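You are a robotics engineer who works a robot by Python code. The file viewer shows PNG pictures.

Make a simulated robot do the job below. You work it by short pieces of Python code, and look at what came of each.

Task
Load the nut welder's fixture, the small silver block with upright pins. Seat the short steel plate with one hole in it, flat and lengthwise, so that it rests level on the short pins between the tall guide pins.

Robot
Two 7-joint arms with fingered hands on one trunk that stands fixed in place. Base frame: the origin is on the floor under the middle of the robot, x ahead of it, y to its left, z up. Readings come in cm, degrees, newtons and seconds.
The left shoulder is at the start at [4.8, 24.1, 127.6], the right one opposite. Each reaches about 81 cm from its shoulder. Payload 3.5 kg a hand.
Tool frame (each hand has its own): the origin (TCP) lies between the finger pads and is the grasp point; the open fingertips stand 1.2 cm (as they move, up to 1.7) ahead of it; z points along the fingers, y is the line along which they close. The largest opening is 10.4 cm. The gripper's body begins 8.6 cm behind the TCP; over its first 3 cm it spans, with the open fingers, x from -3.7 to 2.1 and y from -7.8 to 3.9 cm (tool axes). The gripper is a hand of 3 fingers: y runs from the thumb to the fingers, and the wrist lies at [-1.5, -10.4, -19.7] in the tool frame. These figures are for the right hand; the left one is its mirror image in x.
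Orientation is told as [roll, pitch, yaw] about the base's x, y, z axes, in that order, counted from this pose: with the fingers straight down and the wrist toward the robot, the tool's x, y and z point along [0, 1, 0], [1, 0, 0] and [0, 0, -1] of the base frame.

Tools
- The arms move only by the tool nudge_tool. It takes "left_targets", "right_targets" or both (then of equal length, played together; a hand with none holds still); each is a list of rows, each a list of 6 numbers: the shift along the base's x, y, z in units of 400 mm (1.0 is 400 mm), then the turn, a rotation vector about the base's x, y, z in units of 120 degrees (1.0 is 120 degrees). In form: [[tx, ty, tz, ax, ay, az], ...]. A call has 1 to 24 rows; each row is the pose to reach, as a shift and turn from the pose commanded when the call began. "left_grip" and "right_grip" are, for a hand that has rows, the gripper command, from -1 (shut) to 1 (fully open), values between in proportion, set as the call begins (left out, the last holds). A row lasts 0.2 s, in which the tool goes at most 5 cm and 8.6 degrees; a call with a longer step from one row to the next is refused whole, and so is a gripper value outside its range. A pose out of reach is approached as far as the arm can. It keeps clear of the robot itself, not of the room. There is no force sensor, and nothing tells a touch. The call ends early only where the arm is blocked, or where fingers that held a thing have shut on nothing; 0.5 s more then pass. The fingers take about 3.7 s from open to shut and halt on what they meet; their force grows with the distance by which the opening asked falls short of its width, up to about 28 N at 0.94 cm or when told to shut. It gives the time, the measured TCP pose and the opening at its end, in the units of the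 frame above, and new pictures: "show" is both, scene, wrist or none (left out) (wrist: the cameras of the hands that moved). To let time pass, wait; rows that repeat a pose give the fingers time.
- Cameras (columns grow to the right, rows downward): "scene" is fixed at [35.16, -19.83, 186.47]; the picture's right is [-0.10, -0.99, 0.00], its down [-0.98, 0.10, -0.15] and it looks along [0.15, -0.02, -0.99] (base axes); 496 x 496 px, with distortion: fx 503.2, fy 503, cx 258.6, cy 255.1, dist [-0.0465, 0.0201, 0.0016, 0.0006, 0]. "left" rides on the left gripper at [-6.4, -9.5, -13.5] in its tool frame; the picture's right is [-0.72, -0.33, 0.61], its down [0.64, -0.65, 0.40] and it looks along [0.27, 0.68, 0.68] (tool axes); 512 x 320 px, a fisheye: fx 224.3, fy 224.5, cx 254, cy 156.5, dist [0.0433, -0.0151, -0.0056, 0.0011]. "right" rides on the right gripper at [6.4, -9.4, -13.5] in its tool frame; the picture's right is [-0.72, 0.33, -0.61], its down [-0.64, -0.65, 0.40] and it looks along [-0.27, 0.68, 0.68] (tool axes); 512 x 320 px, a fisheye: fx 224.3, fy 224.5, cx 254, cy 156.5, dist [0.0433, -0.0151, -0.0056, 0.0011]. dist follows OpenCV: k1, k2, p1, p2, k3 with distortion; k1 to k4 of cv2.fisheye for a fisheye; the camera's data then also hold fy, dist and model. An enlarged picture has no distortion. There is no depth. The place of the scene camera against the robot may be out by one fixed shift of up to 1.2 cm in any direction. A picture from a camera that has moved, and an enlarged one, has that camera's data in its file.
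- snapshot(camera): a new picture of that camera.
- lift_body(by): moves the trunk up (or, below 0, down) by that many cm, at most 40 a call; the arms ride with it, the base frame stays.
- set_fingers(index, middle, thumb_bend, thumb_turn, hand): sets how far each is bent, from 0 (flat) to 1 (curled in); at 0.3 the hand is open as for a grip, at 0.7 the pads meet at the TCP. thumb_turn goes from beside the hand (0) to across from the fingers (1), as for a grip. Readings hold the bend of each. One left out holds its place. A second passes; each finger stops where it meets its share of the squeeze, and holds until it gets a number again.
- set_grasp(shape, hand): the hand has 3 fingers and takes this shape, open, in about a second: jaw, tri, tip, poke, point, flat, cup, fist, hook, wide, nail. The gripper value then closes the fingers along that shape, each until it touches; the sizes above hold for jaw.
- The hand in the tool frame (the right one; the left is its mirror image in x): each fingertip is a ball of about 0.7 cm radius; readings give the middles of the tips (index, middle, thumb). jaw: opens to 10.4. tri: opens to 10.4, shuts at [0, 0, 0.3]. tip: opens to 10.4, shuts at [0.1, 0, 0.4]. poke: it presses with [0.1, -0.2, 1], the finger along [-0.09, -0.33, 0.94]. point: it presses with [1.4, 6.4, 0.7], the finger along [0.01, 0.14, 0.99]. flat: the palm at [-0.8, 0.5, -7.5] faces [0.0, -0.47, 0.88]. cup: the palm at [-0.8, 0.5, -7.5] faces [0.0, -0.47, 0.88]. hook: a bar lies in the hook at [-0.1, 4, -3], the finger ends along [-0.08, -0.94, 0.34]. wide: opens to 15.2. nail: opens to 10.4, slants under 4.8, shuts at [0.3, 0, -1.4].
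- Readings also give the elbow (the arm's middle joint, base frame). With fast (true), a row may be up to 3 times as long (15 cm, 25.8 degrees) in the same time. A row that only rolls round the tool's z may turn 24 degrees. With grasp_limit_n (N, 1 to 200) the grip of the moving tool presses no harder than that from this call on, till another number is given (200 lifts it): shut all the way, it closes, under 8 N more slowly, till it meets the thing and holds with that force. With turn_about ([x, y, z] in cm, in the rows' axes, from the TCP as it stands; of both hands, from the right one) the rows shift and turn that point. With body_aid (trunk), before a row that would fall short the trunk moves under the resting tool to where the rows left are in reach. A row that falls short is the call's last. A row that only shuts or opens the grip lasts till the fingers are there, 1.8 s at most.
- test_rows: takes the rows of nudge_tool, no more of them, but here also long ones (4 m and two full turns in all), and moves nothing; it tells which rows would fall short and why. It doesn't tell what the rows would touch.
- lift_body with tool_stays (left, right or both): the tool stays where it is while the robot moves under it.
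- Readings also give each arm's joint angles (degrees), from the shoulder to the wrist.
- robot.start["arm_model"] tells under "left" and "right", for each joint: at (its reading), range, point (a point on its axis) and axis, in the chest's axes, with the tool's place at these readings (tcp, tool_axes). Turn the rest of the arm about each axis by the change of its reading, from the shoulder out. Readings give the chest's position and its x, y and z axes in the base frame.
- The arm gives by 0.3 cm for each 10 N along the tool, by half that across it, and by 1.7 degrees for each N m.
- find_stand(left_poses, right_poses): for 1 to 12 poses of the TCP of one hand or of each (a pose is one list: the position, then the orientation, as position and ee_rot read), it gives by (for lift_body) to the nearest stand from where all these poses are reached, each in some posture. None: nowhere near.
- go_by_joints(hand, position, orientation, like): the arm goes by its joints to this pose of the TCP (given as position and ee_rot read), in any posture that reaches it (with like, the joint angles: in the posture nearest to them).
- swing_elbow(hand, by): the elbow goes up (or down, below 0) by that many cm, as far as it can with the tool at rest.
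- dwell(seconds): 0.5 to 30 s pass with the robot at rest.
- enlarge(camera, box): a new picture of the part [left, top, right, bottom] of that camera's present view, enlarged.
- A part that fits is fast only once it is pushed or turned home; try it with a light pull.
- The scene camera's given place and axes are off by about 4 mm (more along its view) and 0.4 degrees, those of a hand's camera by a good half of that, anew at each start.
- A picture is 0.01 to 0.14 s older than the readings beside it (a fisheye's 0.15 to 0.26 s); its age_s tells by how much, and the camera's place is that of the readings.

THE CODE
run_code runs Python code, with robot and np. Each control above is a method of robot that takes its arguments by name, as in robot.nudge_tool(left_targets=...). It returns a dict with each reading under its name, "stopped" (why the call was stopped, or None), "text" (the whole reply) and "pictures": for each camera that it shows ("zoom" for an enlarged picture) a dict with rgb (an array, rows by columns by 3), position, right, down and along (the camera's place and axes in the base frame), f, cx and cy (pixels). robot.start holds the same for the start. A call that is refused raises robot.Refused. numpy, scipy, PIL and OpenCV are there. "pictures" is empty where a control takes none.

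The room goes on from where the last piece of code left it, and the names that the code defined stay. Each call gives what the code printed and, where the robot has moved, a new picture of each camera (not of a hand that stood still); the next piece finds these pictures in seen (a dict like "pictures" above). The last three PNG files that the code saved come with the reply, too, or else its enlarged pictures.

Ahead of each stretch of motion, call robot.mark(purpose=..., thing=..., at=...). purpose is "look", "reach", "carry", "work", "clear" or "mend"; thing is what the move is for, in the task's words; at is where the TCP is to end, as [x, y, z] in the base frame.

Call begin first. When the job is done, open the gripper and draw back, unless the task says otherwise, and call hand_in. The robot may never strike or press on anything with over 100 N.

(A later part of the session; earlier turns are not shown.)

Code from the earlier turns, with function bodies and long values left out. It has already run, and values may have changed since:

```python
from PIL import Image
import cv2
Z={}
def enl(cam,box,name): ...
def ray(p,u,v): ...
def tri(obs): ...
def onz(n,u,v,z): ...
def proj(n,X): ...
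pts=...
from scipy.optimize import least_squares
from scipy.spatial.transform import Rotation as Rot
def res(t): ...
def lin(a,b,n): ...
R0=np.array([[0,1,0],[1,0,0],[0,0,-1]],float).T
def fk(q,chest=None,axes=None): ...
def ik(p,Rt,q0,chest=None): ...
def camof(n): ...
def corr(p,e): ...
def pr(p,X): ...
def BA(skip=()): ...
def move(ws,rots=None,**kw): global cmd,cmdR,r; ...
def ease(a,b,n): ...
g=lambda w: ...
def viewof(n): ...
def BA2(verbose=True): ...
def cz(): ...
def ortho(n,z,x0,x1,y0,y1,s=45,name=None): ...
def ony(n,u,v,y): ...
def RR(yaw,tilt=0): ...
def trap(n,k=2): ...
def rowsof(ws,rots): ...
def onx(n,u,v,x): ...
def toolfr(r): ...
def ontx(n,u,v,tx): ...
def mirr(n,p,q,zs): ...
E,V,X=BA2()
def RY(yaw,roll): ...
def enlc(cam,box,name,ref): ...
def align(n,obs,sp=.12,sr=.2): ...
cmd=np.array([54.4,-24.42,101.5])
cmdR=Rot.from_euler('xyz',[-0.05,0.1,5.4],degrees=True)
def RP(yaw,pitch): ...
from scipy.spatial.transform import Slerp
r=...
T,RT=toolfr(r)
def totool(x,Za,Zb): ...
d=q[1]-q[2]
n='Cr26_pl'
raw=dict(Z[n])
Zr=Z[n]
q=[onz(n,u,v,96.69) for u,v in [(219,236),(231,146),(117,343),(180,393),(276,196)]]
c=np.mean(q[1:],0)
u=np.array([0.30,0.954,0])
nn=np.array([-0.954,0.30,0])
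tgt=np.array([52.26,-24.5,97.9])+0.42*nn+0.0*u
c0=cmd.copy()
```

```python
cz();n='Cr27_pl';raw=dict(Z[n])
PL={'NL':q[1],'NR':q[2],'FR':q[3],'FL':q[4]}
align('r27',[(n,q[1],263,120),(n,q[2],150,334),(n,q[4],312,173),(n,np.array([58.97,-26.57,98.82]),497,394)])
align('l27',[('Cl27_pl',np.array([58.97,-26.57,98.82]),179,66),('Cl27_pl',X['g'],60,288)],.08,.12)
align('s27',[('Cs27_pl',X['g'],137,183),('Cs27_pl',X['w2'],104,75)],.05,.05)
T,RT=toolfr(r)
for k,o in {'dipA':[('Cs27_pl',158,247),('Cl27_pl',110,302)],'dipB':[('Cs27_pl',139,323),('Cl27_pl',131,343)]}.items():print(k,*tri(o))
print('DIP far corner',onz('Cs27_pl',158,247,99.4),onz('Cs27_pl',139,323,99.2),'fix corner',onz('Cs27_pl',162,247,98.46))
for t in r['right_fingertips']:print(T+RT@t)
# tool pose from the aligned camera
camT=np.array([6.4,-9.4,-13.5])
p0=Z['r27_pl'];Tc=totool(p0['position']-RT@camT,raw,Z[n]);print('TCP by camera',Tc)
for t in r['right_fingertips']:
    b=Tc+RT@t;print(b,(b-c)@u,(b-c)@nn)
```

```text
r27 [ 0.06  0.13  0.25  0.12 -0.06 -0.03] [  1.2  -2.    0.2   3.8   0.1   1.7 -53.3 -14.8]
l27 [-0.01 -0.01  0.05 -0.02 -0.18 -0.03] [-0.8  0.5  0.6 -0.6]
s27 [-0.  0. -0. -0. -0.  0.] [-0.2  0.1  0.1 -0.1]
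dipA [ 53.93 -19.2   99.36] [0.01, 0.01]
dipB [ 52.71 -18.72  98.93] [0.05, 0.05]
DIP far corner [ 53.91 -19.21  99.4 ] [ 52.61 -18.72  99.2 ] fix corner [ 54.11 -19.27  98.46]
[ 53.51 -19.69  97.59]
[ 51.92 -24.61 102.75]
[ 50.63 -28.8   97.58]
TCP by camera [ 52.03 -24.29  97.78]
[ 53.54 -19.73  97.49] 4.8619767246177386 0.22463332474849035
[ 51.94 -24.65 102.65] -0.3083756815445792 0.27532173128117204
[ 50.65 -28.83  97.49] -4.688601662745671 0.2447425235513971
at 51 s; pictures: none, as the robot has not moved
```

```python
tgt=cmd+0.12*nn-0.12*u;tgt[2]=96.7
robot.mark(purpose='reach',thing='short steel plate with one hole',at=[float(x) for x in tgt])
c0=cmd.copy()
move([c0+(tgt-c0)*[a,a,s] for a,s in ((.7,.15),(1,.5),(1,.85),(1,1))],[RY(73.7,10)]*4)
enl('right',[190,125,300,280],'r28_pl')
enl('left',[415,135,465,185],'l28_pl')
enl('scene',[225,205,275,255],'s28_pl')
```

```text
stopped None t 51.7 cmd [ 51.71 -24.45  96.7 ]
position [51.65, -24.35, 96.85]
ee_rot [-10.1, -0.2, 73.5]
width 8.42
bend [0.38, 0.93, 0.38, 0.99]
fingertips [[-0.02, 4.8, 0.3], [-0.87, -0.37, -4.79], [0.01, -4.75, 0.3]]
joint angles [41.7, 41.3, -29.8, 91.6, 74.4, -75.0, -52.6]
r28_pl {'position': array([ 40.71, -31.09, 108.96]), 'right': array([0.67, 0.14, 0.73]), 'down': array([ 0.49, -0.82, -0.29]), 'along': array([ 0.56,  0.55, -0.62]), 'f': 668.1, 'cx': 287.3, 'cy': 96.4, 'age_s': 0.187, 'rgb': (512, 512, 3)}
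l28_pl {'position': array([ 42.3 ,  -6.2 , 144.11]), 'right': array([-0.33, -0.72, -0.61]), 'down': array([-0.65,  0.64, -0.41]), 'along': array([ 0.68,  0.27, -0.68]), 'f': 1087.8, 'cx': -927.2, 'cy': 231.9, 'age_s': 0.203, 'rgb': (512, 512, 3)}
s28_pl {'position': array([ 35.16, -19.83, 186.47]), 'right': array([-0.1 , -0.99,  0.  ]), 'down': array([-0.98,  0.1 , -0.15]), 'along': array([ 0.15, -0.02, -0.99]), 'f': 4980.9, 'cx': 333.3, 'cy': 496.8, 'age_s': 0.075, 'rgb': (496, 496, 3)}
at 52 s; pictures: scene, right, r28_pl.png, l28_pl.png, s28_pl.png
```

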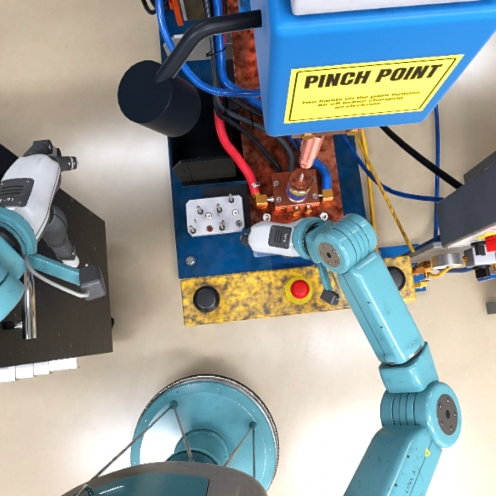

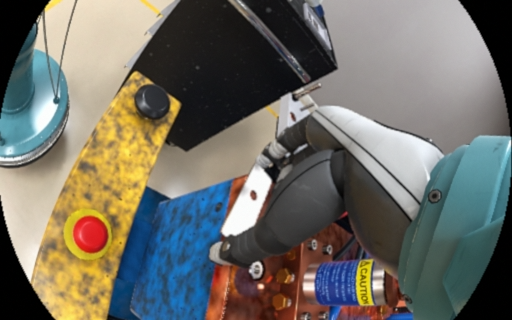

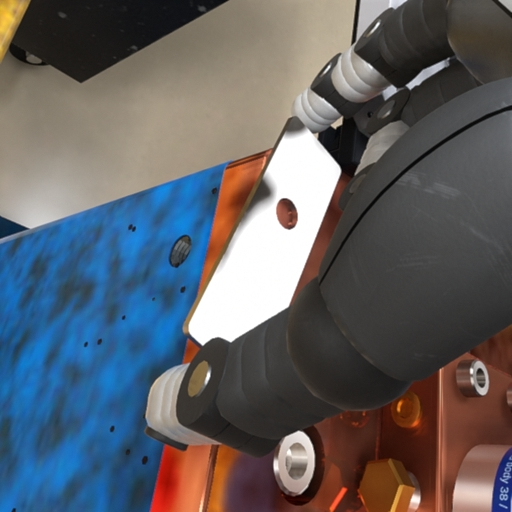

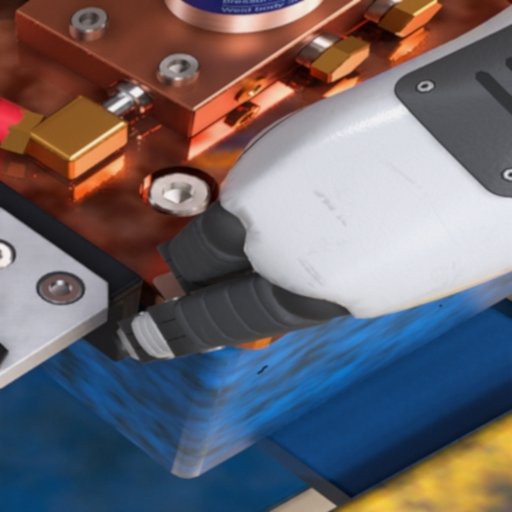

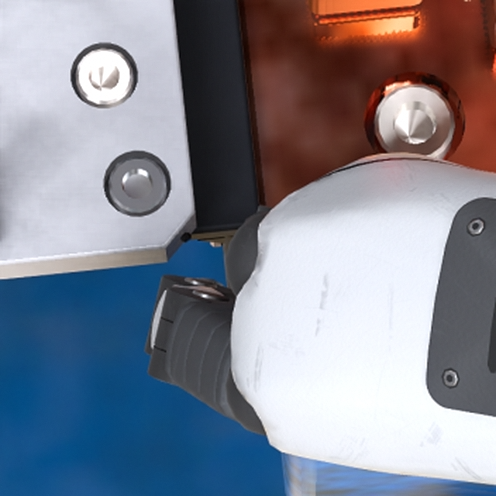

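```python
cz();n='Cr28_pl';raw=dict(Z[n]);cap=np.array([58.97,-26.57,98.82])
align('r28',[(n,q[0],287,213.5),(n,q[1],294,114),(n,q[2],186,329),(n,q[4],343,170),(n,cap,480,378)])
align('l28',[('Cl28_pl',cap,179,66),('Cl28_pl',X['g'],60,288)],.08,.12)
T,RT=toolfr(r)
for k,o in {'dipA':[('Cs28_pl',163,274),('Cl28_pl',119,322)],'dipB':[('Cs28_pl',145,351),('Cl28_pl',141,362)]}.items():print(k,*tri(o))
Tc=totool(Z['r28_pl']['position']-RT@camT,raw,Z[n]);print('TCP by camera',Tc)
for t in r['right_fingertips']:
    b=Tc+RT@t;print(b,(b-c)@u,(b-c)@nn)
enl('right',[240,135,290,185],'r28_ix')
```

```text
r28 [ 0.12 -0.01 -0.01  0.09 -0.02  0.19] [ 0.1 -1.6  1.2 -2.2  0.8  0.9 -0.8  0.2 -2.3  0.9]
l28 [-0.01 -0.01  0.05 -0.02 -0.18 -0.03] [-0.8  0.5  0.6 -0.6]
dipA [ 53.66 -19.24  98.09] [0.02, 0.02]
dipB [ 52.39 -18.76  97.75] [0.03, 0.03]
TCP by camera [ 51.75 -24.46  96.91]
[ 53.18 -19.87  96.63] 4.616048003395658 0.5189173433117016
[ 51.65 -24.83 101.77] -0.5724421673541441 0.488086934455627
[ 50.44 -29.02  96.59] -4.933591474416986 0.3890113740111418
r28_ix {'position': array([ 40.71, -31.09, 108.96]), 'right': array([0.67, 0.14, 0.73]), 'down': array([ 0.49, -0.82, -0.29]), 'along': array([ 0.56,  0.55, -0.62]), 'f': 1910.0, 'cx': 160.4, 'cy': 225.1, 'age_s': 0.187, 'rgb': (512, 512, 3)}
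at 52 s; pictures: r28_ix.png
```

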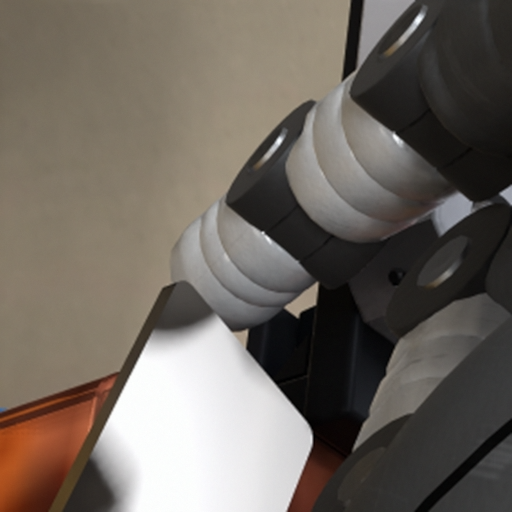

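```python
tgt=cmd-0.2*nn+0.05*u+[0,0,-0.1]
robot.mark(purpose='reach',thing='short steel plate with one hole',at=[float(x) for x in tgt])
move([tgt])
move([tgt],right_grip=g(6.3),grasp_limit_n=10)
enl('right',[190,125,300,280],'r29_pl')
enl('right',[240,135,290,185],'r29_ix')
enl('left',[415,135,465,185],'l29_pl')
```

```text
stopped None t 52.3 cmd [ 51.91 -24.46  96.6 ]
position [51.93, -24.33, 96.62]
ee_rot [-10.1, -0.2, 73.5]
width 8.42
bend [0.38, 0.93, 0.38, 0.99]
fingertips [[-0.02, 4.8, 0.3], [-0.87, -0.37, -4.79], [0.01, -4.75, 0.3]]
joint angles [42.0, 41.0, -29.9, 90.8, 74.4, -75.0, -53.0]
stopped None t 53.7 cmd [ 51.91 -24.46  96.6 ]
position [51.8, -24.31, 96.59]
ee_rot [-10.1, -0.3, 73.5]
width 6.74
bend [0.45, 0.97, 0.43, 1.0]
fingertips [[0.05, 3.89, 0.36], [-0.89, -0.36, -5.31], [0.18, -3.99, 0.33]]
joint angles [42.0, 41.0, -30.0, 90.8, 74.4, -74.9, -53.0]
r29_pl {'position': array([ 40.87, -31.  , 108.88]), 'right': array([0.67, 0.14, 0.73]), 'down': array([ 0.49, -0.82, -0.29]), 'along': array([ 0.56,  0.55, -0.62]), 'f': 668.1, 'cx': 287.3, 'cy': 96.4, 'age_s': 0.186, 'rgb': (512, 512, 3)}
r29_ix {'position': array([ 40.87, -31.  , 108.88]), 'right': array([0.67, 0.14, 0.73]), 'down': array([ 0.49, -0.82, -0.29]), 'along': array([ 0.56,  0.55, -0.62]), 'f': 1910.0, 'cx': 160.4, 'cy': 225.1, 'age_s': 0.186, 'rgb': (512, 512, 3)}
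l29_pl {'position': array([ 42.31,  -6.17, 144.11]), 'right': array([-0.33, -0.72, -0.61]), 'down': array([-0.65,  0.64, -0.41]), 'along': array([ 0.68,  0.27, -0.68]), 'f': 1087.8, 'cx': -927.2, 'cy': 231.9, 'age_s': 0.202, 'rgb': (512, 512, 3)}
at 54 s; pictures: scene, right, r29_pl.png, r29_ix.png, l29_pl.png
```

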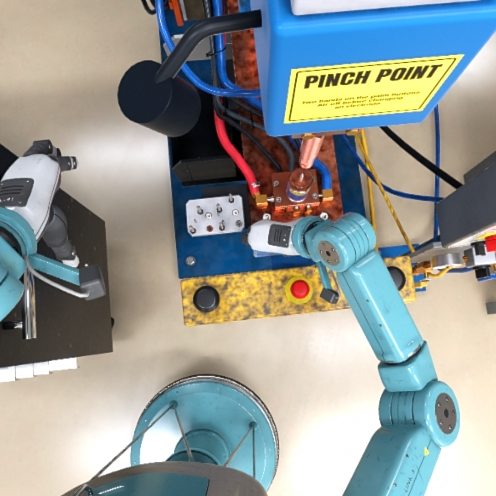

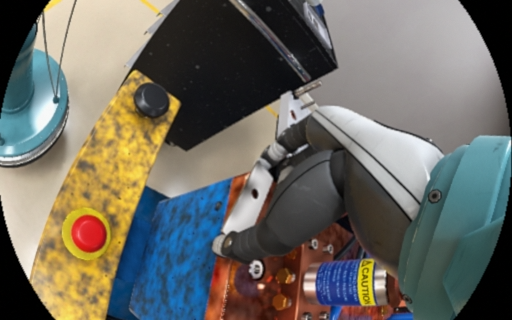

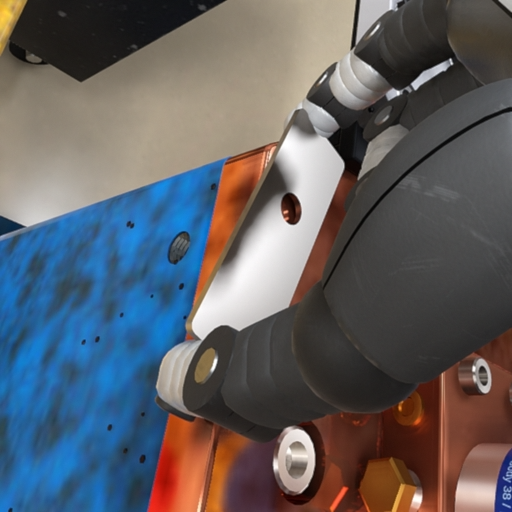

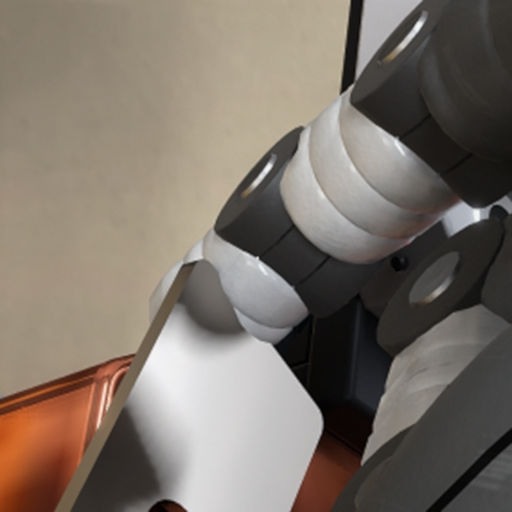

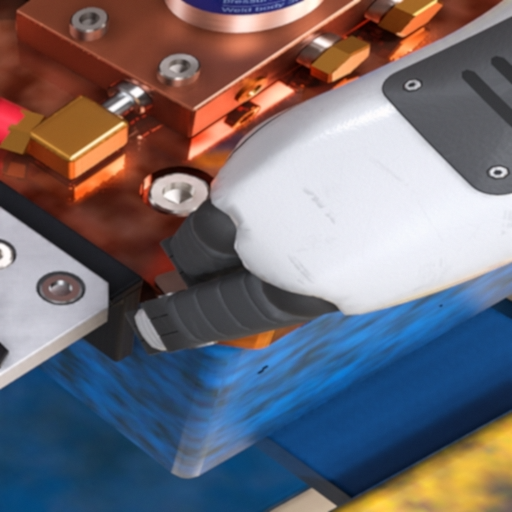

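```python
tgt=cmd+[0,0,0.7]
robot.mark(purpose='carry',thing='short steel plate with one hole',at=[float(x) for x in tgt])
move(ease(cmd,tgt,3))
enl('right',[190,125,300,280],'r30_pl')
enl('right',[240,135,290,185],'r30_ix')
enl('left',[415,135,465,185],'l30_pl')
```

```text
stopped None t 54.8 cmd [ 51.91 -24.46  97.3 ]
position [51.84, -24.49, 97.45]
ee_rot [-10.1, -0.2, 73.4]
width 6.35
bend [0.45, 1.0, 0.45, 1.0]
fingertips [[0.05, 3.89, 0.36], [-0.81, -0.32, -5.73], [0.0, -3.99, 0.29]]
joint angles [42.5, 41.3, -29.7, 91.2, 74.7, -75.7, -52.5]
r30_pl {'position': array([ 40.99, -31.15, 109.52]), 'right': array([0.67, 0.14, 0.73]), 'down': array([ 0.49, -0.82, -0.29]), 'along': array([ 0.56,  0.55, -0.62]), 'f': 668.1, 'cx': 287.3, 'cy': 96.4, 'age_s': 0.202, 'rgb': (512, 512, 3)}
r30_ix {'position': array([ 40.99, -31.15, 109.52]), 'right': array([0.67, 0.14, 0.73]), 'down': array([ 0.49, -0.82, -0.29]), 'along': array([ 0.56,  0.55, -0.62]), 'f': 1910.0, 'cx': 160.4, 'cy': 225.1, 'age_s': 0.202, 'rgb': (512, 512, 3)}
l30_pl {'position': array([ 42.29,  -6.18, 144.11]), 'right': array([-0.33, -0.72, -0.61]), 'down': array([-0.65,  0.64, -0.41]), 'along': array([ 0.68,  0.27, -0.68]), 'f': 1087.8, 'cx': -927.2, 'cy': 231.9, 'age_s': 0.184, 'rgb': (512, 512, 3)}
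at 55 s; pictures: scene, right, r30_pl.png, r30_ix.png, l30_pl.png
```

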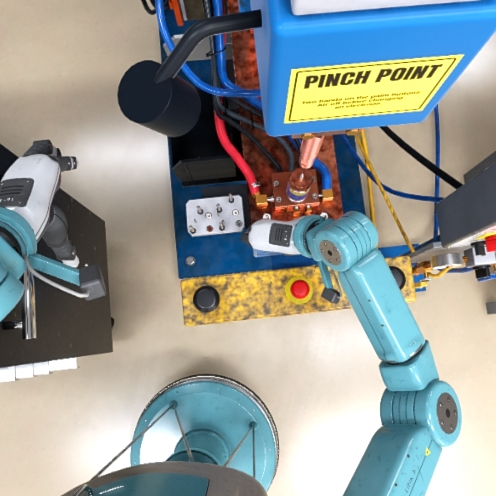

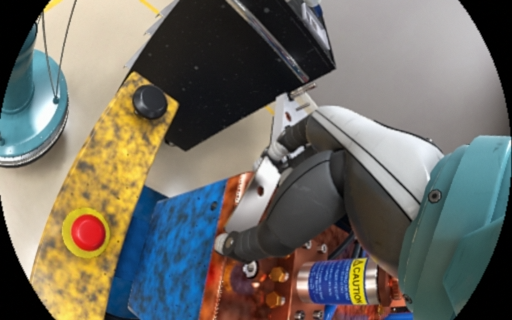

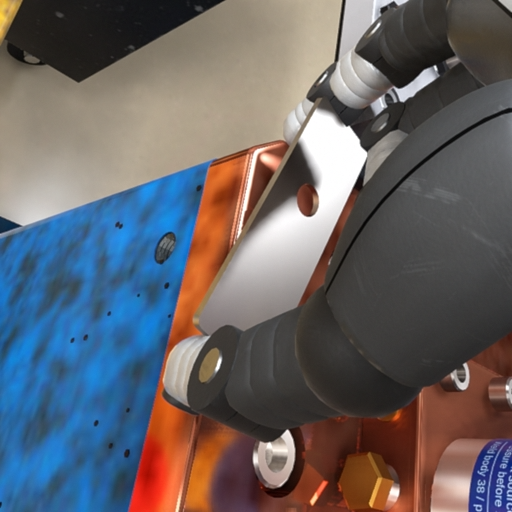

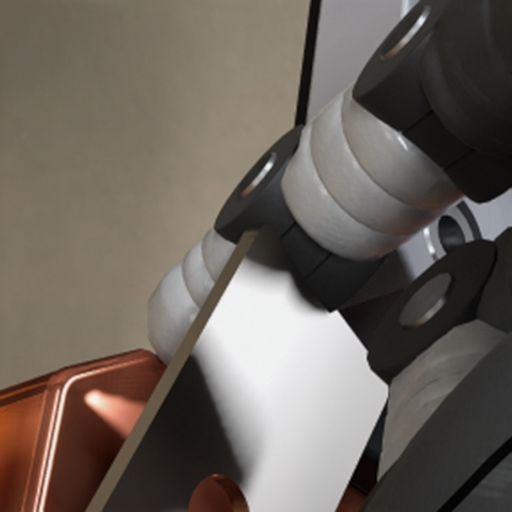

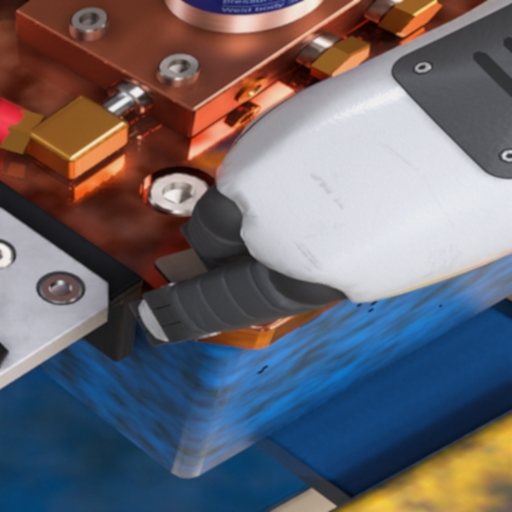

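```python
enl('right',[205,135,295,255],'r31_pl')
enl('right',[205,205,255,255],'r31_th')
enl('right',[240,135,290,185],'r31_ix')
```

```text
r31_pl {'position': array([ 40.99, -31.15, 109.52]), 'right': array([0.67, 0.14, 0.73]), 'down': array([ 0.49, -0.82, -0.29]), 'along': array([ 0.56,  0.55, -0.62]), 'f': 898.3, 'cx': 273.6, 'cy': 87.6, 'age_s': 0.202, 'rgb': (512, 512, 3)}
r31_th {'position': array([ 40.99, -31.15, 109.52]), 'right': array([0.67, 0.14, 0.73]), 'down': array([ 0.49, -0.82, -0.29]), 'along': array([ 0.56,  0.55, -0.62]), 'f': 1910.0, 'cx': 476.3, 'cy': -404.4, 'age_s': 0.202, 'rgb': (512, 512, 3)}
r31_ix {'position': array([ 40.99, -31.15, 109.52]), 'right': array([0.67, 0.14, 0.73]), 'down': array([ 0.49, -0.82, -0.29]), 'along': array([ 0.56,  0.55, -0.62]), 'f': 1910.0, 'cx': 160.4, 'cy': 225.1, 'age_s': 0.202, 'rgb': (512, 512, 3)}
at 55 s; pictures: r31_pl.png, r31_th.png, r31_ix.png
```

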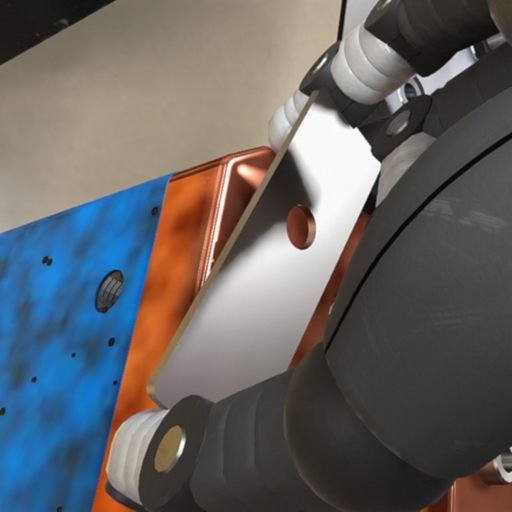

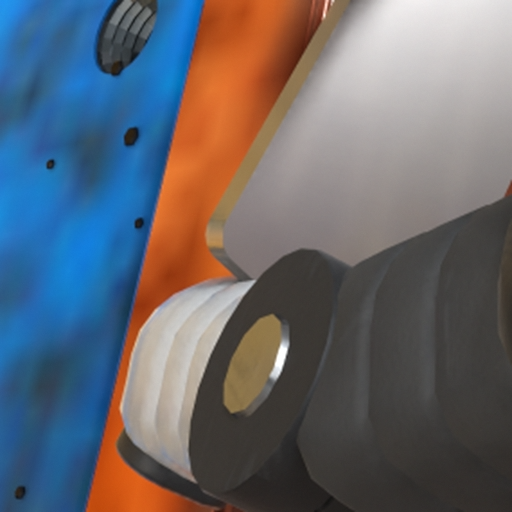

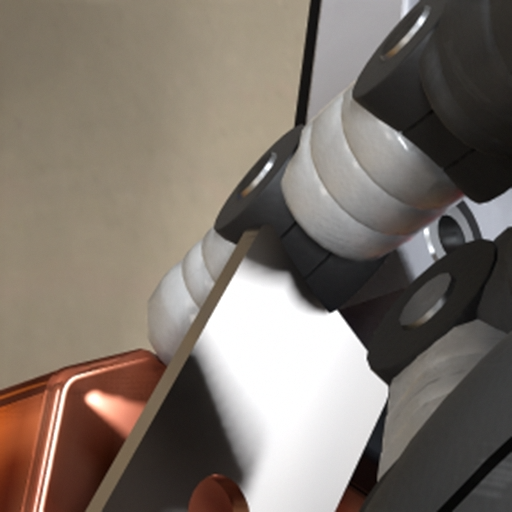

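```python
L2,W2,HA=3.71,1.25,0.78
def fitplate(obs,x0):
    # plate frame: x toward far side, y toward left (hole) end, origin in the middle of the top face
    seg={'near':([-W2,-L2,0],[-W2,L2,0]),'far':([W2,-L2,0],[W2,L2,0]),'left':([-W2,L2,0],[W2,L2,0]),'right':([-W2,-L2,0],[W2,-L2,0])}
    def f(x):
        R=Rot.from_euler('xyz',x[3:],degrees=True);out=[]
        for n,k,uu,vv in obs:
            if k=='hole':out+=list(pr(Z[n],x[:3]+R.apply([0,HA,0]))-[uu,vv])
            else:
                a_,b_=pr(Z[n],x[:3]+R.apply(np.array(seg[k],float)));d=(b_-a_)/np.linalg.norm(b_-a_);out.append(d[0]*(vv-a_[1])-d[1]*(uu-a_[0]))
        return np.array(out)
    s=least_squares(f,x0,loss='soft_l1');print('pose',s.x,'sd',np.sqrt(np.diag(np.linalg.inv(s.jac.T@s.jac))),'\nres',np.round(s.fun,1));return s.x
cz();T,RT=toolfr(r)
align('l30',[('Cl30_pl',cap,179,66),('Cl30_pl',X['g'],60,288)],.08,.12)
o=[('Cr31_pl','hole',301,227),('Cr31_pl','far',377,175),('Cr31_pl','far',291,366),('Cr31_th','right',232,259),('Cr31_th','right',248,276),('Cr31_th','near',228,215),('Cr31_th','near',349,5),('Cr31_ix','near',256,238),('Cr31_ix','near',104,508),('Cr31_ix','left',340,313),('Cr31_ix','left',366,353)]
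p1=fitplate(o,np.r_[c+[0,0,1],0,0,-17])
p2=fitplate(o+[('Cl30_pl','far',160,258),('Cl30_pl','far',192,248),('Cl30_pl','left',158,268),('Cl30_pl','left',171,281)],p1)
for t in r['right_fingertips']:print(T+RT@t)
for p in (p1,p2):print(p[:3]+Rot.from_euler('xyz',p[3:],degrees=True).apply([[0,L2,0],[0,-L2,0]]))
```

```text
l30 [-0.01 -0.02  0.05 -0.01 -0.17 -0.04] [-0.8  0.5  0.6 -0.6]
pose [ 51.87 -24.7   98.53   4.47   6.36 -18.06] sd [0.16 0.09 0.18 0.94 0.96 0.65] 
res [ 1.6  0.1 -0.6  0.9 -0.   0.  -1.   1.  -0.2  0.4 -0.  -0.1]
pose [ 52.32 -24.44  98.02   7.37   4.82 -16.13] sd [0.02 0.01 0.03 0.28 0.71 0.24] 
res [-0.2  1.   0.3  3.8 -0.4  0.9 -1.2  0.9 -0.2  0.3 -0.7  1.5 -0.9 -0.3
 -1.1  0.1]
[ 52.97 -20.76  97.1 ]
[ 51.54 -24.76 103.23]
[ 50.75 -28.33  97.15]
[[ 53.04 -21.2   98.82]
 [ 50.69 -28.21  98.24]]
[[ 53.38 -20.91  98.5 ]
 [ 51.26 -27.96  97.55]]
at 55 s; pictures: none, as the robot has not moved
```

```python
r=robot.dwell(seconds=1.5);print(r['stopped'],r['right_position'],r['right_ee_rot'],r['right_width'],r['right_fingertips'])
enl('right',[205,135,295,255],'r32_pl')
enl('right',[205,205,255,255],'r32_th')
enl('right',[240,135,290,185],'r32_ix')
```

```text
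None [51.85, -24.45, 97.48] [-10.1, -0.3, 73.5] 6.14 [[0.03, 3.61, 0.51], [-0.94, -0.16, -5.8], [0.0, -3.99, 0.29]]
r32_pl {'position': array([ 40.99, -31.13, 109.55]), 'right': array([0.67, 0.14, 0.73]), 'down': array([ 0.49, -0.82, -0.29]), 'along': array([ 0.56,  0.55, -0.62]), 'f': 898.3, 'cx': 273.6, 'cy': 87.6, 'age_s': 0.2, 'rgb': (512, 512, 3)}
r32_th {'position': array([ 40.99, -31.13, 109.55]), 'right': array([0.67, 0.14, 0.73]), 'down': array([ 0.49, -0.82, -0.29]), 'along': array([ 0.56,  0.55, -0.62]), 'f': 1910.0, 'cx': 476.3, 'cy': -404.4, 'age_s': 0.2, 'rgb': (512, 512, 3)}
r32_ix {'position': array([ 40.99, -31.13, 109.55]), 'right': array([0.67, 0.14, 0.73]), 'down': array([ 0.49, -0.82, -0.29]), 'along': array([ 0.56,  0.55, -0.62]), 'f': 1910.0, 'cx': 160.4, 'cy': 225.1, 'age_s': 0.2, 'rgb': (512, 512, 3)}
at 56 s; pictures: scene, r32_pl.png, r32_th.png, r32_ix.png
```

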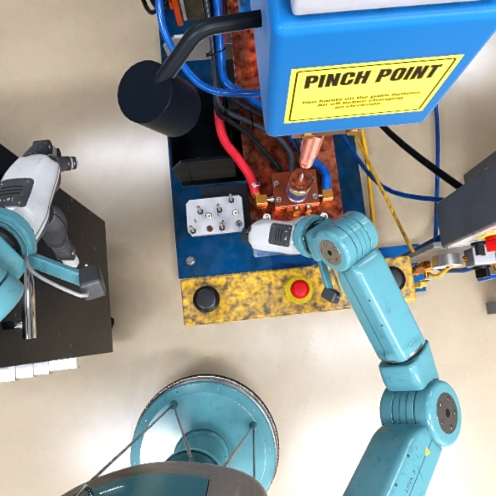

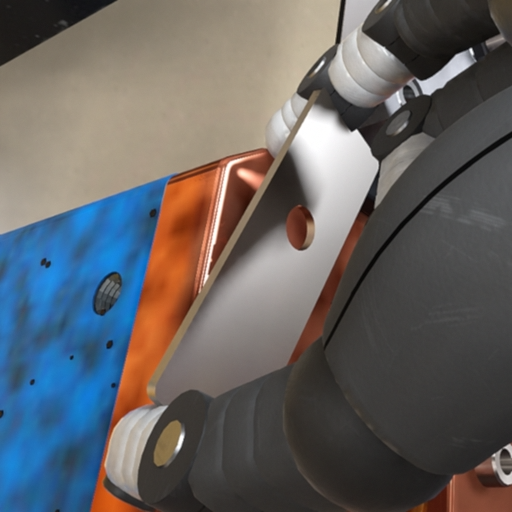

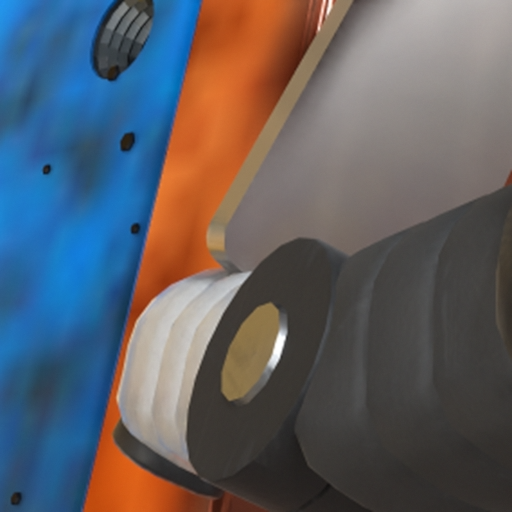

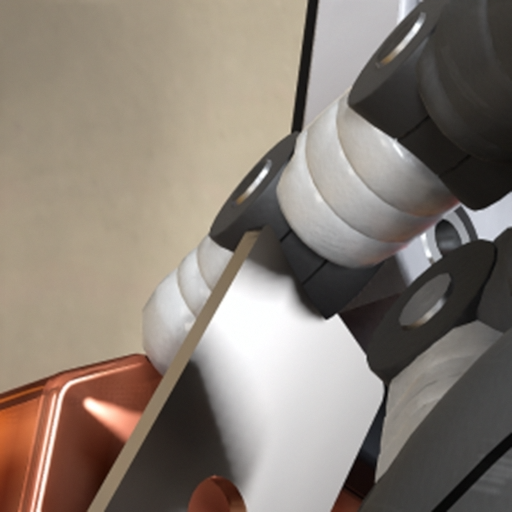

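```python
Pp=np.array([52.25,-24.47,98.0]);Rp=Rot.from_euler('xyz',[6.3,5.3,-16.6],degrees=True)
def handfor(P,Rd):
    D=Rd*Rp.inv();return P+D.apply(cmd-Pp),D*cmdR
goal=np.array([56.45,-13.6,103.6]);Rg=Rot.from_euler('z',-0.2,degrees=True)
key=np.array([Pp,Pp+[0,0,1.2],Pp+[0.15,0,2.6],[53.4,-24.2,102.6],[55.0,-22.9,104.4],[56.1,-20.3,105.2],[56.45,-17.0,105.1],[56.45,-14.3,104.6],goal])
from scipy.interpolate import PchipInterpolator as PC
dd=np.r_[0,np.cumsum(np.linalg.norm(np.diff(key,axis=0),axis=1))];cur=PC(dd/dd[-1],key)
S=trap(22,4);sl=Slerp([0,1],Rot.concatenate([Rp,Rg]))
hr=[handfor(cur(min(s,1)),sl(float(np.clip((s-0.15)/0.55,0,1)))) for s in S]
ws=[h[0] for h in hr];rs=[h[1] for h in hr]
for w,R_ in hr[::3]:
    M=R_.as_matrix()@R0;print(w,'idx',w+M@[0,3.75,0.45],'wrist',w+M@[-1.5,-10.4,-19.7])
t=robot.test_rows(right_targets=rowsof(ws,rs));print(t['text'])
if 'every row' in t['text']:
    robot.mark(purpose='carry',thing='short steel plate with one hole',at=[float(x) for x in ws[-1]])
    move(ws,rs,grasp_limit_n=8)
    enl('right',[170,125,300,275],'r33_pl')
    enl('left',[365,125,445,205],'l33_pl')
    enl('scene',[170,170,260,260],'s33_pl')
```

```text
[ 51.91 -24.46  97.5 ] idx [ 53.04 -20.89  97.06] wrist [ 47.13 -33.9  117.16]
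[ 51.97 -24.46  99.29] idx [ 53.1  -20.89  98.84] wrist [ 47.19 -33.9  118.95]
[ 53.12 -24.22 101.96] idx [ 54.02 -20.59 101.43] wrist [ 48.62 -33.41 121.81]
[ 54.85 -22.78 103.82] idx [ 55.43 -19.1  103.17] wrist [ 50.68 -31.6  123.9 ]
[ 55.89 -20.1  104.49] idx [ 56.16 -16.42 103.71] wrist [ 52.02 -28.53 124.8 ]
[ 56.19 -17.16 104.39] idx [ 56.3  -13.48 103.54] wrist [ 52.47 -25.37 124.81]
[ 56.19 -14.45 103.88] idx [ 56.3  -10.77 103.03] wrist [ 52.47 -22.65 124.3 ]
[ 56.19 -13.77 102.89] idx [ 56.3  -10.09 102.04] wrist [ 52.47 -21.97 123.32]
every row is in reach
right fingertips at the last pose, as now bent (base frame): [[56.3, -10.1, 102.1], [55.6, -13.3, 108.7], [56.3, -17.7, 103.1]]
stopped None t 61.1 cmd [ 56.19 -13.77 102.89]
position [56.15, -13.75, 103.04]
ee_rot [-15.5, 6.4, 90.1]
width 6.39
bend [0.45, 0.98, 0.44, 1.0]
fingertips [[0.01, 3.9, 0.36], [-0.94, -0.43, -5.37], [0.06, -4.06, 0.32]]
joint angles [61.1, 24.8, -40.8, 81.1, 69.4, -84.5, -58.5]
r33_pl {'position': array([ 46.4 , -21.88, 115.35]), 'right': array([0.53, 0.41, 0.74]), 'down': array([ 0.73, -0.67, -0.14]), 'along': array([ 0.44,  0.62, -0.66]), 'f': 681.1, 'cx': 324.6, 'cy': 100.1, 'age_s': 0.18, 'rgb': (512, 512, 3)}
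l33_pl {'position': array([ 42.3 ,  -6.19, 144.11]), 'right': array([-0.33, -0.72, -0.61]), 'down': array([-0.65,  0.64, -0.41]), 'along': array([ 0.68,  0.27, -0.68]), 'f': 865.7, 'cx': -462.3, 'cy': 211.6, 'age_s': 0.196, 'rgb': (512, 512, 3)}
s33_pl {'position': array([ 35.16, -19.83, 186.47]), 'right': array([-0.1 , -0.99,  0.  ]), 'down': array([-0.98,  0.1 , -0.15]), 'along': array([ 0.15, -0.02, -0.99]), 'f': 2763.5, 'cx': 488.4, 'cy': 469.2, 'age_s': 0.068, 'rgb': (496, 496, 3)}
at 61 s; pictures: scene, right, r33_pl.png, l33_pl.png, s33_pl.png
```

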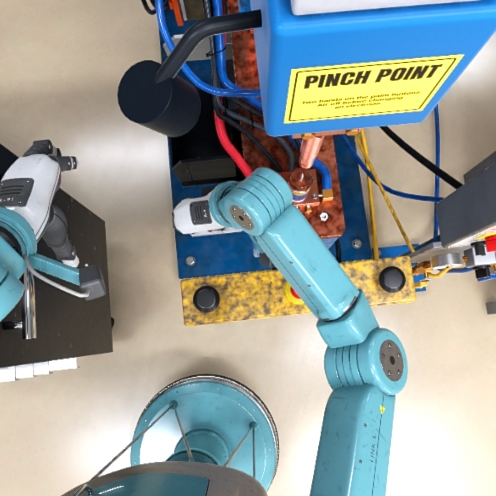

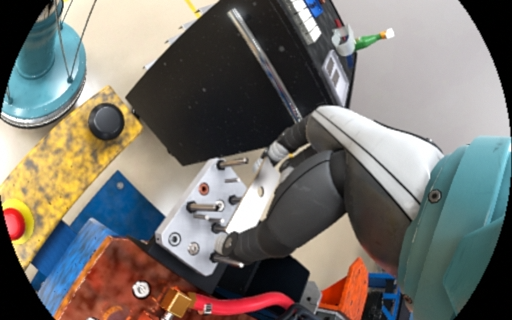

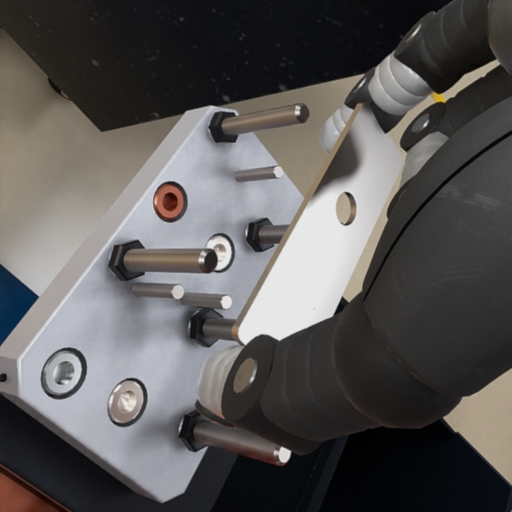

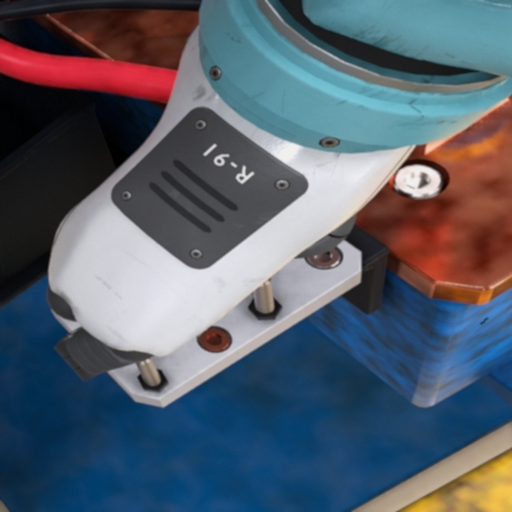

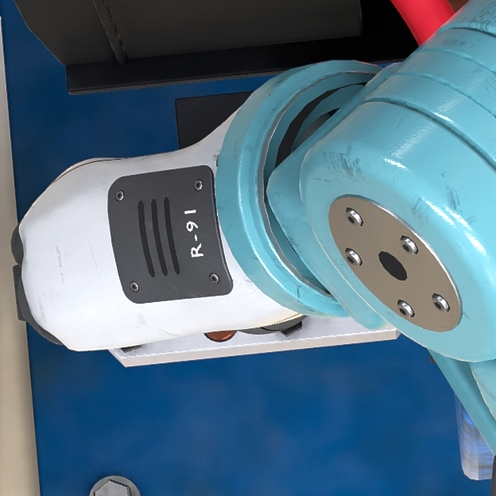

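```python
enl('right',[228,145,288,205],'r33_a')
enl('right',[208,185,268,245],'r33_b')
enl('right',[150,150,260,280],'r33_c')
```

```text
r33_a {'position': array([ 46.4 , -21.88, 115.35]), 'right': array([0.53, 0.41, 0.74]), 'down': array([ 0.73, -0.67, -0.14]), 'along': array([ 0.44,  0.62, -0.66]), 'f': 1878.4, 'cx': 221.4, 'cy': 96.8, 'age_s': 0.18, 'rgb': (512, 512, 3)}
r33_b {'position': array([ 46.4 , -21.88, 115.35]), 'right': array([0.53, 0.41, 0.74]), 'down': array([ 0.73, -0.67, -0.14]), 'along': array([ 0.44,  0.62, -0.66]), 'f': 1758.2, 'cx': 389.8, 'cy': -224.4, 'age_s': 0.18, 'rgb': (512, 512, 3)}
r33_c {'position': array([ 46.4 , -21.88, 115.35]), 'right': array([0.53, 0.41, 0.74]), 'down': array([ 0.73, -0.67, -0.14]), 'along': array([ 0.44,  0.62, -0.66]), 'f': 747.9, 'cx': 450.9, 'cy': 23.1, 'age_s': 0.18, 'rgb': (512, 512, 3)}
at 61 s; pictures: r33_a.png, r33_b.png, r33_c.png
```

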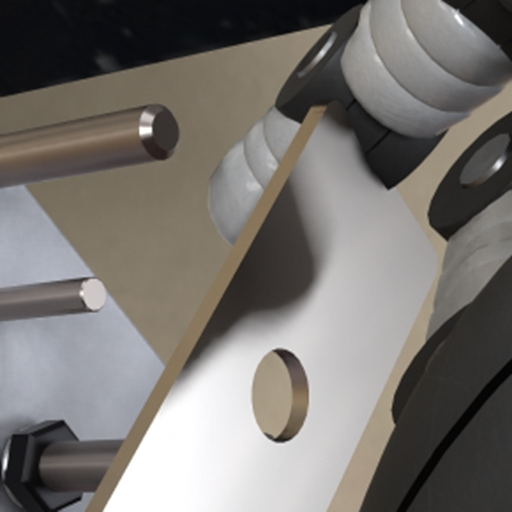

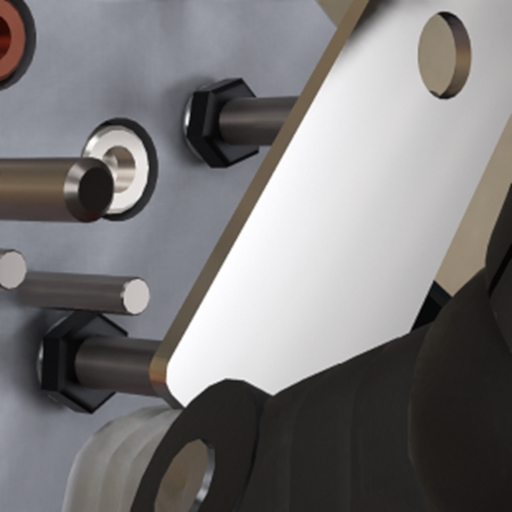

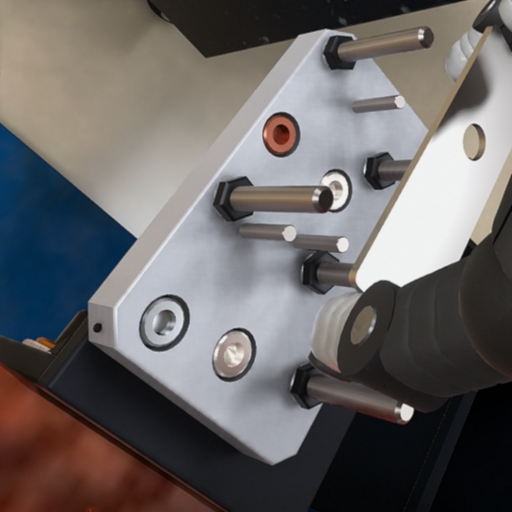

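```python
add={'T1':('r33_a',165,130),'S1':('r33_a',93.5,294.5),'T4':('r33_b',95.5,189),'S2':('r33_b',136.5,296.5),'S3':('r33_b',11.5,269.5),'T5':('r33_c',406.5,413),'red':('r33_c',281,134.5),'w2':('r33_c',234,354.5),'g':('r33_c',164,323)}
for k,o in add.items(): pts[k].append(o)
add={'T1':(178.5,73),'T2':(316,129.5),'T3':(398.5,230.5),'T4':(335,256.5),'T5':(472.5,282),'S1':(222,162.5),'S3':(331.5,310),'red':(223.5,291.5),'w2':(384,390),'g':(358.5,425)}
for k,o in add.items(): pts[k].append(('r19_fix',)+o)
E,V,X=BA2();cz()
from scipy.ndimage import map_coordinates,gaussian_filter
def edgepts(n,p,q_,m=12,w=6):
    im=gaussian_filter(Z[n]['rgb'].astype(float),(0.8,0.8,0));p=np.array(p,float);q_=np.array(q_,float);d=(q_-p)/np.linalg.norm(q_-p);nr=np.array([-d[1],d[0]]);out=[]
    ts=np.arange(-w,w+.01,.1)
    for s in np.linspace(0,1,m):
        c_=p+(q_-p)*s;P_=c_+ts[:,None]*nr
        v=np.stack([map_coordinates(im[...,k],[P_[:,1],P_[:,0]],order=3,mode='nearest') for k in range(3)],-1)
        gm=np.linalg.norm(np.gradient(v,axis=0),axis=1);out.append(P_[np.argmax(gm)])
    return out
def eobs(lst):
    o=[]
    for n,k,p,q_,m in lst:o+=[(n,k,*x) for x in edgepts(n,p,q_,m,4)]
    return o
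L2,W2,HA=3.715,1.25,0.81
o=eobs([('Cr33_a','near',(318,128),(200,337),5),('Cr33_a','near',(160,408),(108,501),4),('Cr33_a','far',(432,290),(332,502),8),('Cr33_a','left',(400,194),(431,239),5),
 ('Cr33_b','near',(330,68),(173,350),8),('Cr33_b','far',(506,122),(415,320),8),('Cr33_b','right',(172,395),(180,403),3)])+[('Cr33_a','hole',280,395.5),('Cr33_b','hole',444.5,55.5)]
pp=fitplate(o,np.r_[goal,0,0,0])
def overlay(n,x,s=2):
    im=cv2.resize(Z[n]['rgb'],None,fx=s,fy=s,interpolation=cv2.INTER_CUBIC);R=Rot.from_euler('xyz',x[3:],degrees=True)
    pl=[[W2*a,t,0] for a in(-1,1) for t in np.linspace(-L2,L2,50)]+[[t,L2*a,0] for a in(-1,1) for t in np.linspace(-W2,W2,20)]+[[.425*np.cos(t),HA+.425*np.sin(t),0] for t in np.linspace(0,6.28,24)]
    for uv in pr(Z[n],x[:3]+R.apply(pl)):cv2.circle(im,tuple(int(round((k+.5)*s-.5)) for k in uv),1,(255,0,0),-1)
    for k in ['T1','T2','T3','T4','S1','S2','S3']:
        rr,dz=(.325,.1) if k[0]=='T' else (.18,0)
        for t in np.linspace(0,6.28,16):cv2.circle(im,tuple(int(round((v+.5)*s-.5)) for v in pr(Z[n],X[k]+[rr*np.cos(t),rr*np.sin(t),-dz])),1,(0,255,0),-1)
    Image.fromarray(im).save('ov_'+n+'.png')
overlay('Cr33_a',pp);overlay('Cr33_b',pp)
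```

```text
rms 0.6239440761317473
[[-0.   -0.28 -0.58  0.49  0.39  0.07]
 [ 0.13  0.05  0.05 -0.09  0.03 -0.09]
 [-0.14  0.06 -0.23  0.09 -0.01  0.09]]
{'r': array([ 0.02, -0.02, -0.01,  0.09, -0.  ,  0.03]), 'r1': array([-0.04, -0.13, -0.01,  0.05, -0.06,  0.02]), 'r19': array([-0.  ,  0.01, -0.01, -0.  ,  0.03, -0.12]), 'r2': array([ 0.08,  0.03, -0.07, -0.05, -0.01,  0.11]), 'r3': array([-0.15,  0.  ,  0.03, -0.06, -0.02,  0.2 ]), 'r33': array([-0.01,  0.11,  0.01,  0.  ,  0.06, -0.08]), 'r5': array([-0.03, -0.05,  0.05,  0.04, -0.07,  0.  ]), 'r6': array([ 0.06,  0.03, -0.03, -0.01,  0.04, -0.03])}
hole [ 53.87 -27.46  96.62] [0.05 0.05 0.2 ]
pl_farleft [ 55.1  -24.54  96.63] [0.06 0.06 0.2 ]
pl_nearleft [ 52.6  -24.56  96.61] [0.06 0.06 0.2 ]
pl_nearright [ 52.64 -32.    96.61] [0.06 0.06 0.2 ]
pl_farright [ 55.12 -31.99  96.62] [0.07 0.07 0.2 ]
boltL [ 56.36 -24.17  96.23] [0.07 0.06 0.2 ]
boltR [ 55.48 -34.77  96.26] [0.08 0.07 0.22]
T1 [ 54.78 -10.69 102.18] [0.07 0.07 0.2 ]
T2 [ 58.15 -12.28 102.17] [0.08 0.07 0.2 ]
T3 [ 58.14 -15.73 102.17] [0.07 0.06 0.2 ]
T4 [ 54.77 -15.87 102.19] [0.07 0.06 0.2 ]
T5 [ 59.69 -18.03 102.18] [0.07 0.06 0.2 ]
S1 [ 56.39 -11.29 100.23] [0.07 0.07 0.21]
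S2 [ 57.19 -15.44 100.23] [0.07 0.06 0.21]
S3 [ 55.69 -16.19 100.24] [0.07 0.06 0.2 ]
red [ 54.91 -13.66  98.36] [0.07 0.06 0.21]
w1 [ 57.34 -13.64  98.38] [0.08 0.07 0.22]
w2 [ 57.38 -18.55  98.39] [0.07 0.06 0.21]
g [ 55.31 -18.95  98.39] [0.07 0.06 0.21]
pose [ 56.63 -13.57 103.56   0.95   2.54   0.99] sd [0.06 0.05 0.07 0.37 0.39 0.32] 
res [-0.2 -0.2  0.2  0.3  0.3  0.1  0.1 -0.   0.   6.7 -0.3 -0.4 -0.4 -0.2
  0.  -0.   0.1 -0.5 -0.1 -0.2  0.2  0.2 -0.1 -0.1 -0.2 -0.1 -0.1  0.
 -0.1  0.1 -0.3 -0.2 -0.1 -0.1  0.   0.   0.3  0.4 -0.1 -0.  -0.   0.1
  0.   0.3 -0.3]
at 61 s; pictures: ov_Cr33_a.png, ov_Cr33_b.png
```

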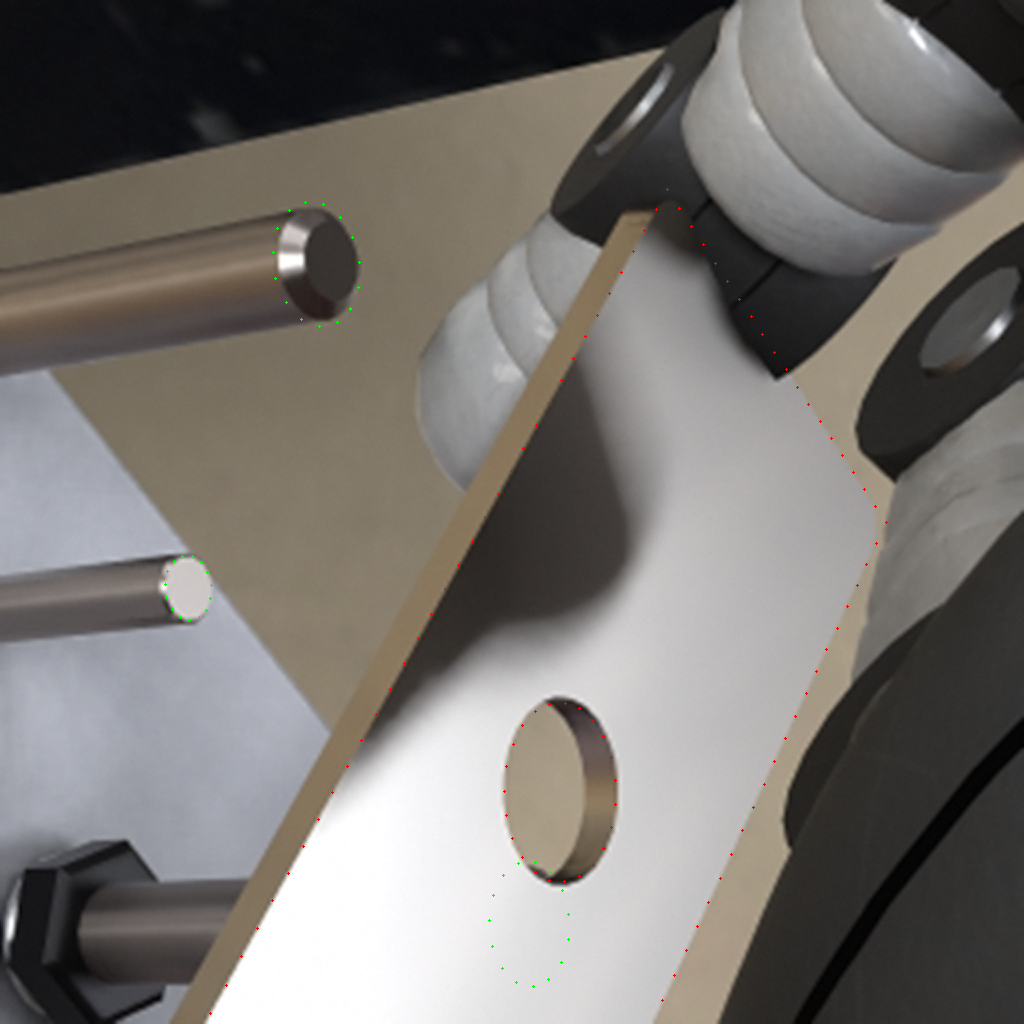

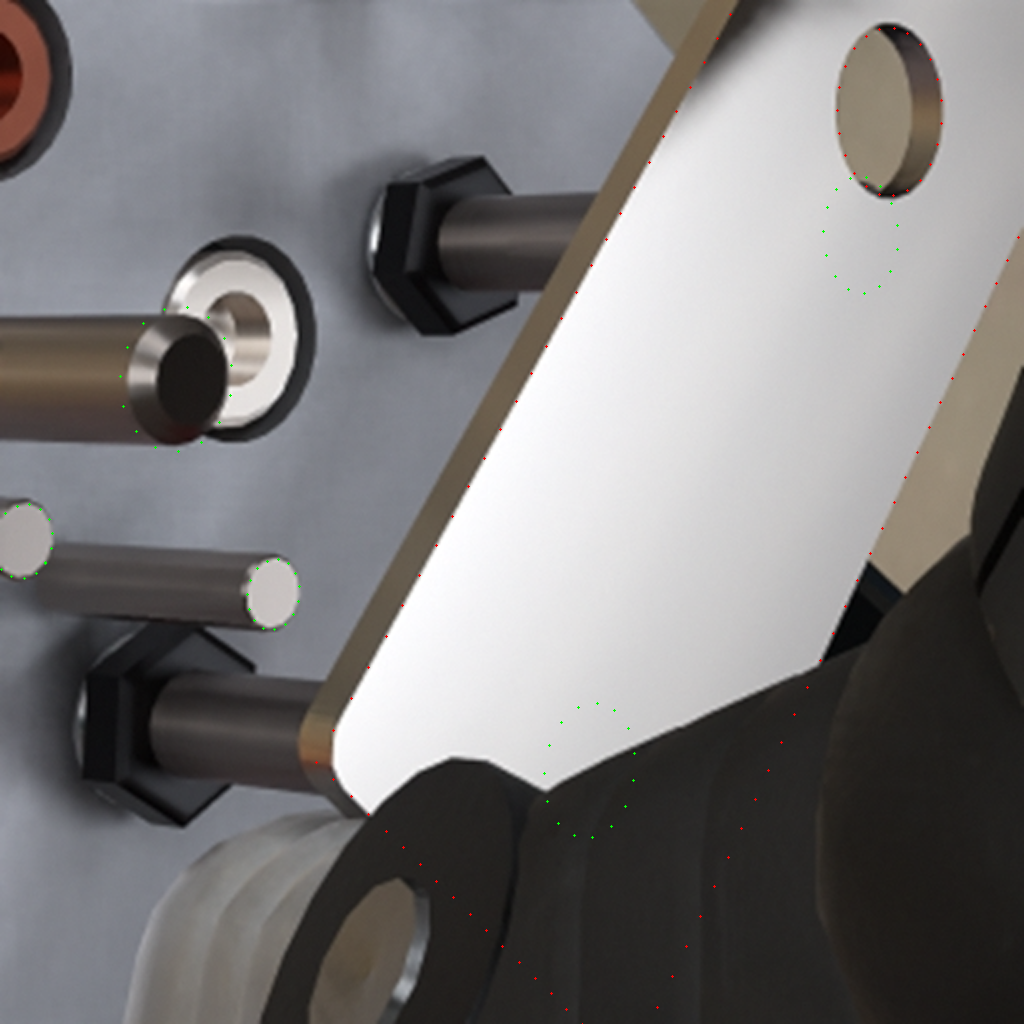

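```python
Pp=pp[:3].copy();Rp=Rot.from_euler('xyz',pp[3:],degrees=True)
goal=np.array([56.46,-13.75,102.55]);Rg=Rot.from_euler('xyz',[0.4,0.5,-0.12],degrees=True)
sl=Slerp([0,1],Rot.concatenate([Rp,Rg]))
hr=[handfor(Pp+(goal-Pp)*[a,a,s],sl(a)) for a,s in((.3,.15),(.7,.5),(1,.85),(1,1))]
robot.mark(purpose='carry',thing='short steel plate with one hole',at=[float(x) for x in hr[-1][0]])
move([h[0] for h in hr],[h[1] for h in hr])
enl('right',[228,145,288,205],'r34_a')
enl('right',[208,185,268,245],'r34_b')
enl('right',[150,150,260,280],'r34_c')
```

```text
stopped None t 62.0 cmd [ 56.05 -13.94 101.87]
position [56.02, -14.04, 101.93]
ee_rot [-17.2, 6.6, 88.7]
width 6.39
bend [0.45, 0.98, 0.44, 1.0]
fingertips [[0.01, 3.9, 0.36], [-0.94, -0.43, -5.37], [0.06, -4.06, 0.32]]
joint angles [58.8, 26.0, -40.9, 84.0, 67.5, -82.2, -57.4]
r34_a {'position': array([ 45.81, -21.88, 113.95]), 'right': array([0.51, 0.4 , 0.76]), 'down': array([ 0.72, -0.69, -0.12]), 'along': array([ 0.47,  0.6 , -0.64]), 'f': 1878.4, 'cx': 221.4, 'cy': 96.8, 'age_s': 0.196, 'rgb': (512, 512, 3)}
r34_b {'position': array([ 45.81, -21.88, 113.95]), 'right': array([0.51, 0.4 , 0.76]), 'down': array([ 0.72, -0.69, -0.12]), 'along': array([ 0.47,  0.6 , -0.64]), 'f': 1758.2, 'cx': 389.8, 'cy': -224.4, 'age_s': 0.196, 'rgb': (512, 512, 3)}
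r34_c {'position': array([ 45.81, -21.88, 113.95]), 'right': array([0.51, 0.4 , 0.76]), 'down': array([ 0.72, -0.69, -0.12]), 'along': array([ 0.47,  0.6 , -0.64]), 'f': 747.9, 'cx': 450.9, 'cy': 23.1, 'age_s': 0.196, 'rgb': (512, 512, 3)}
at 62 s; pictures: scene, right, r34_a.png, r34_b.png, r34_c.png
```

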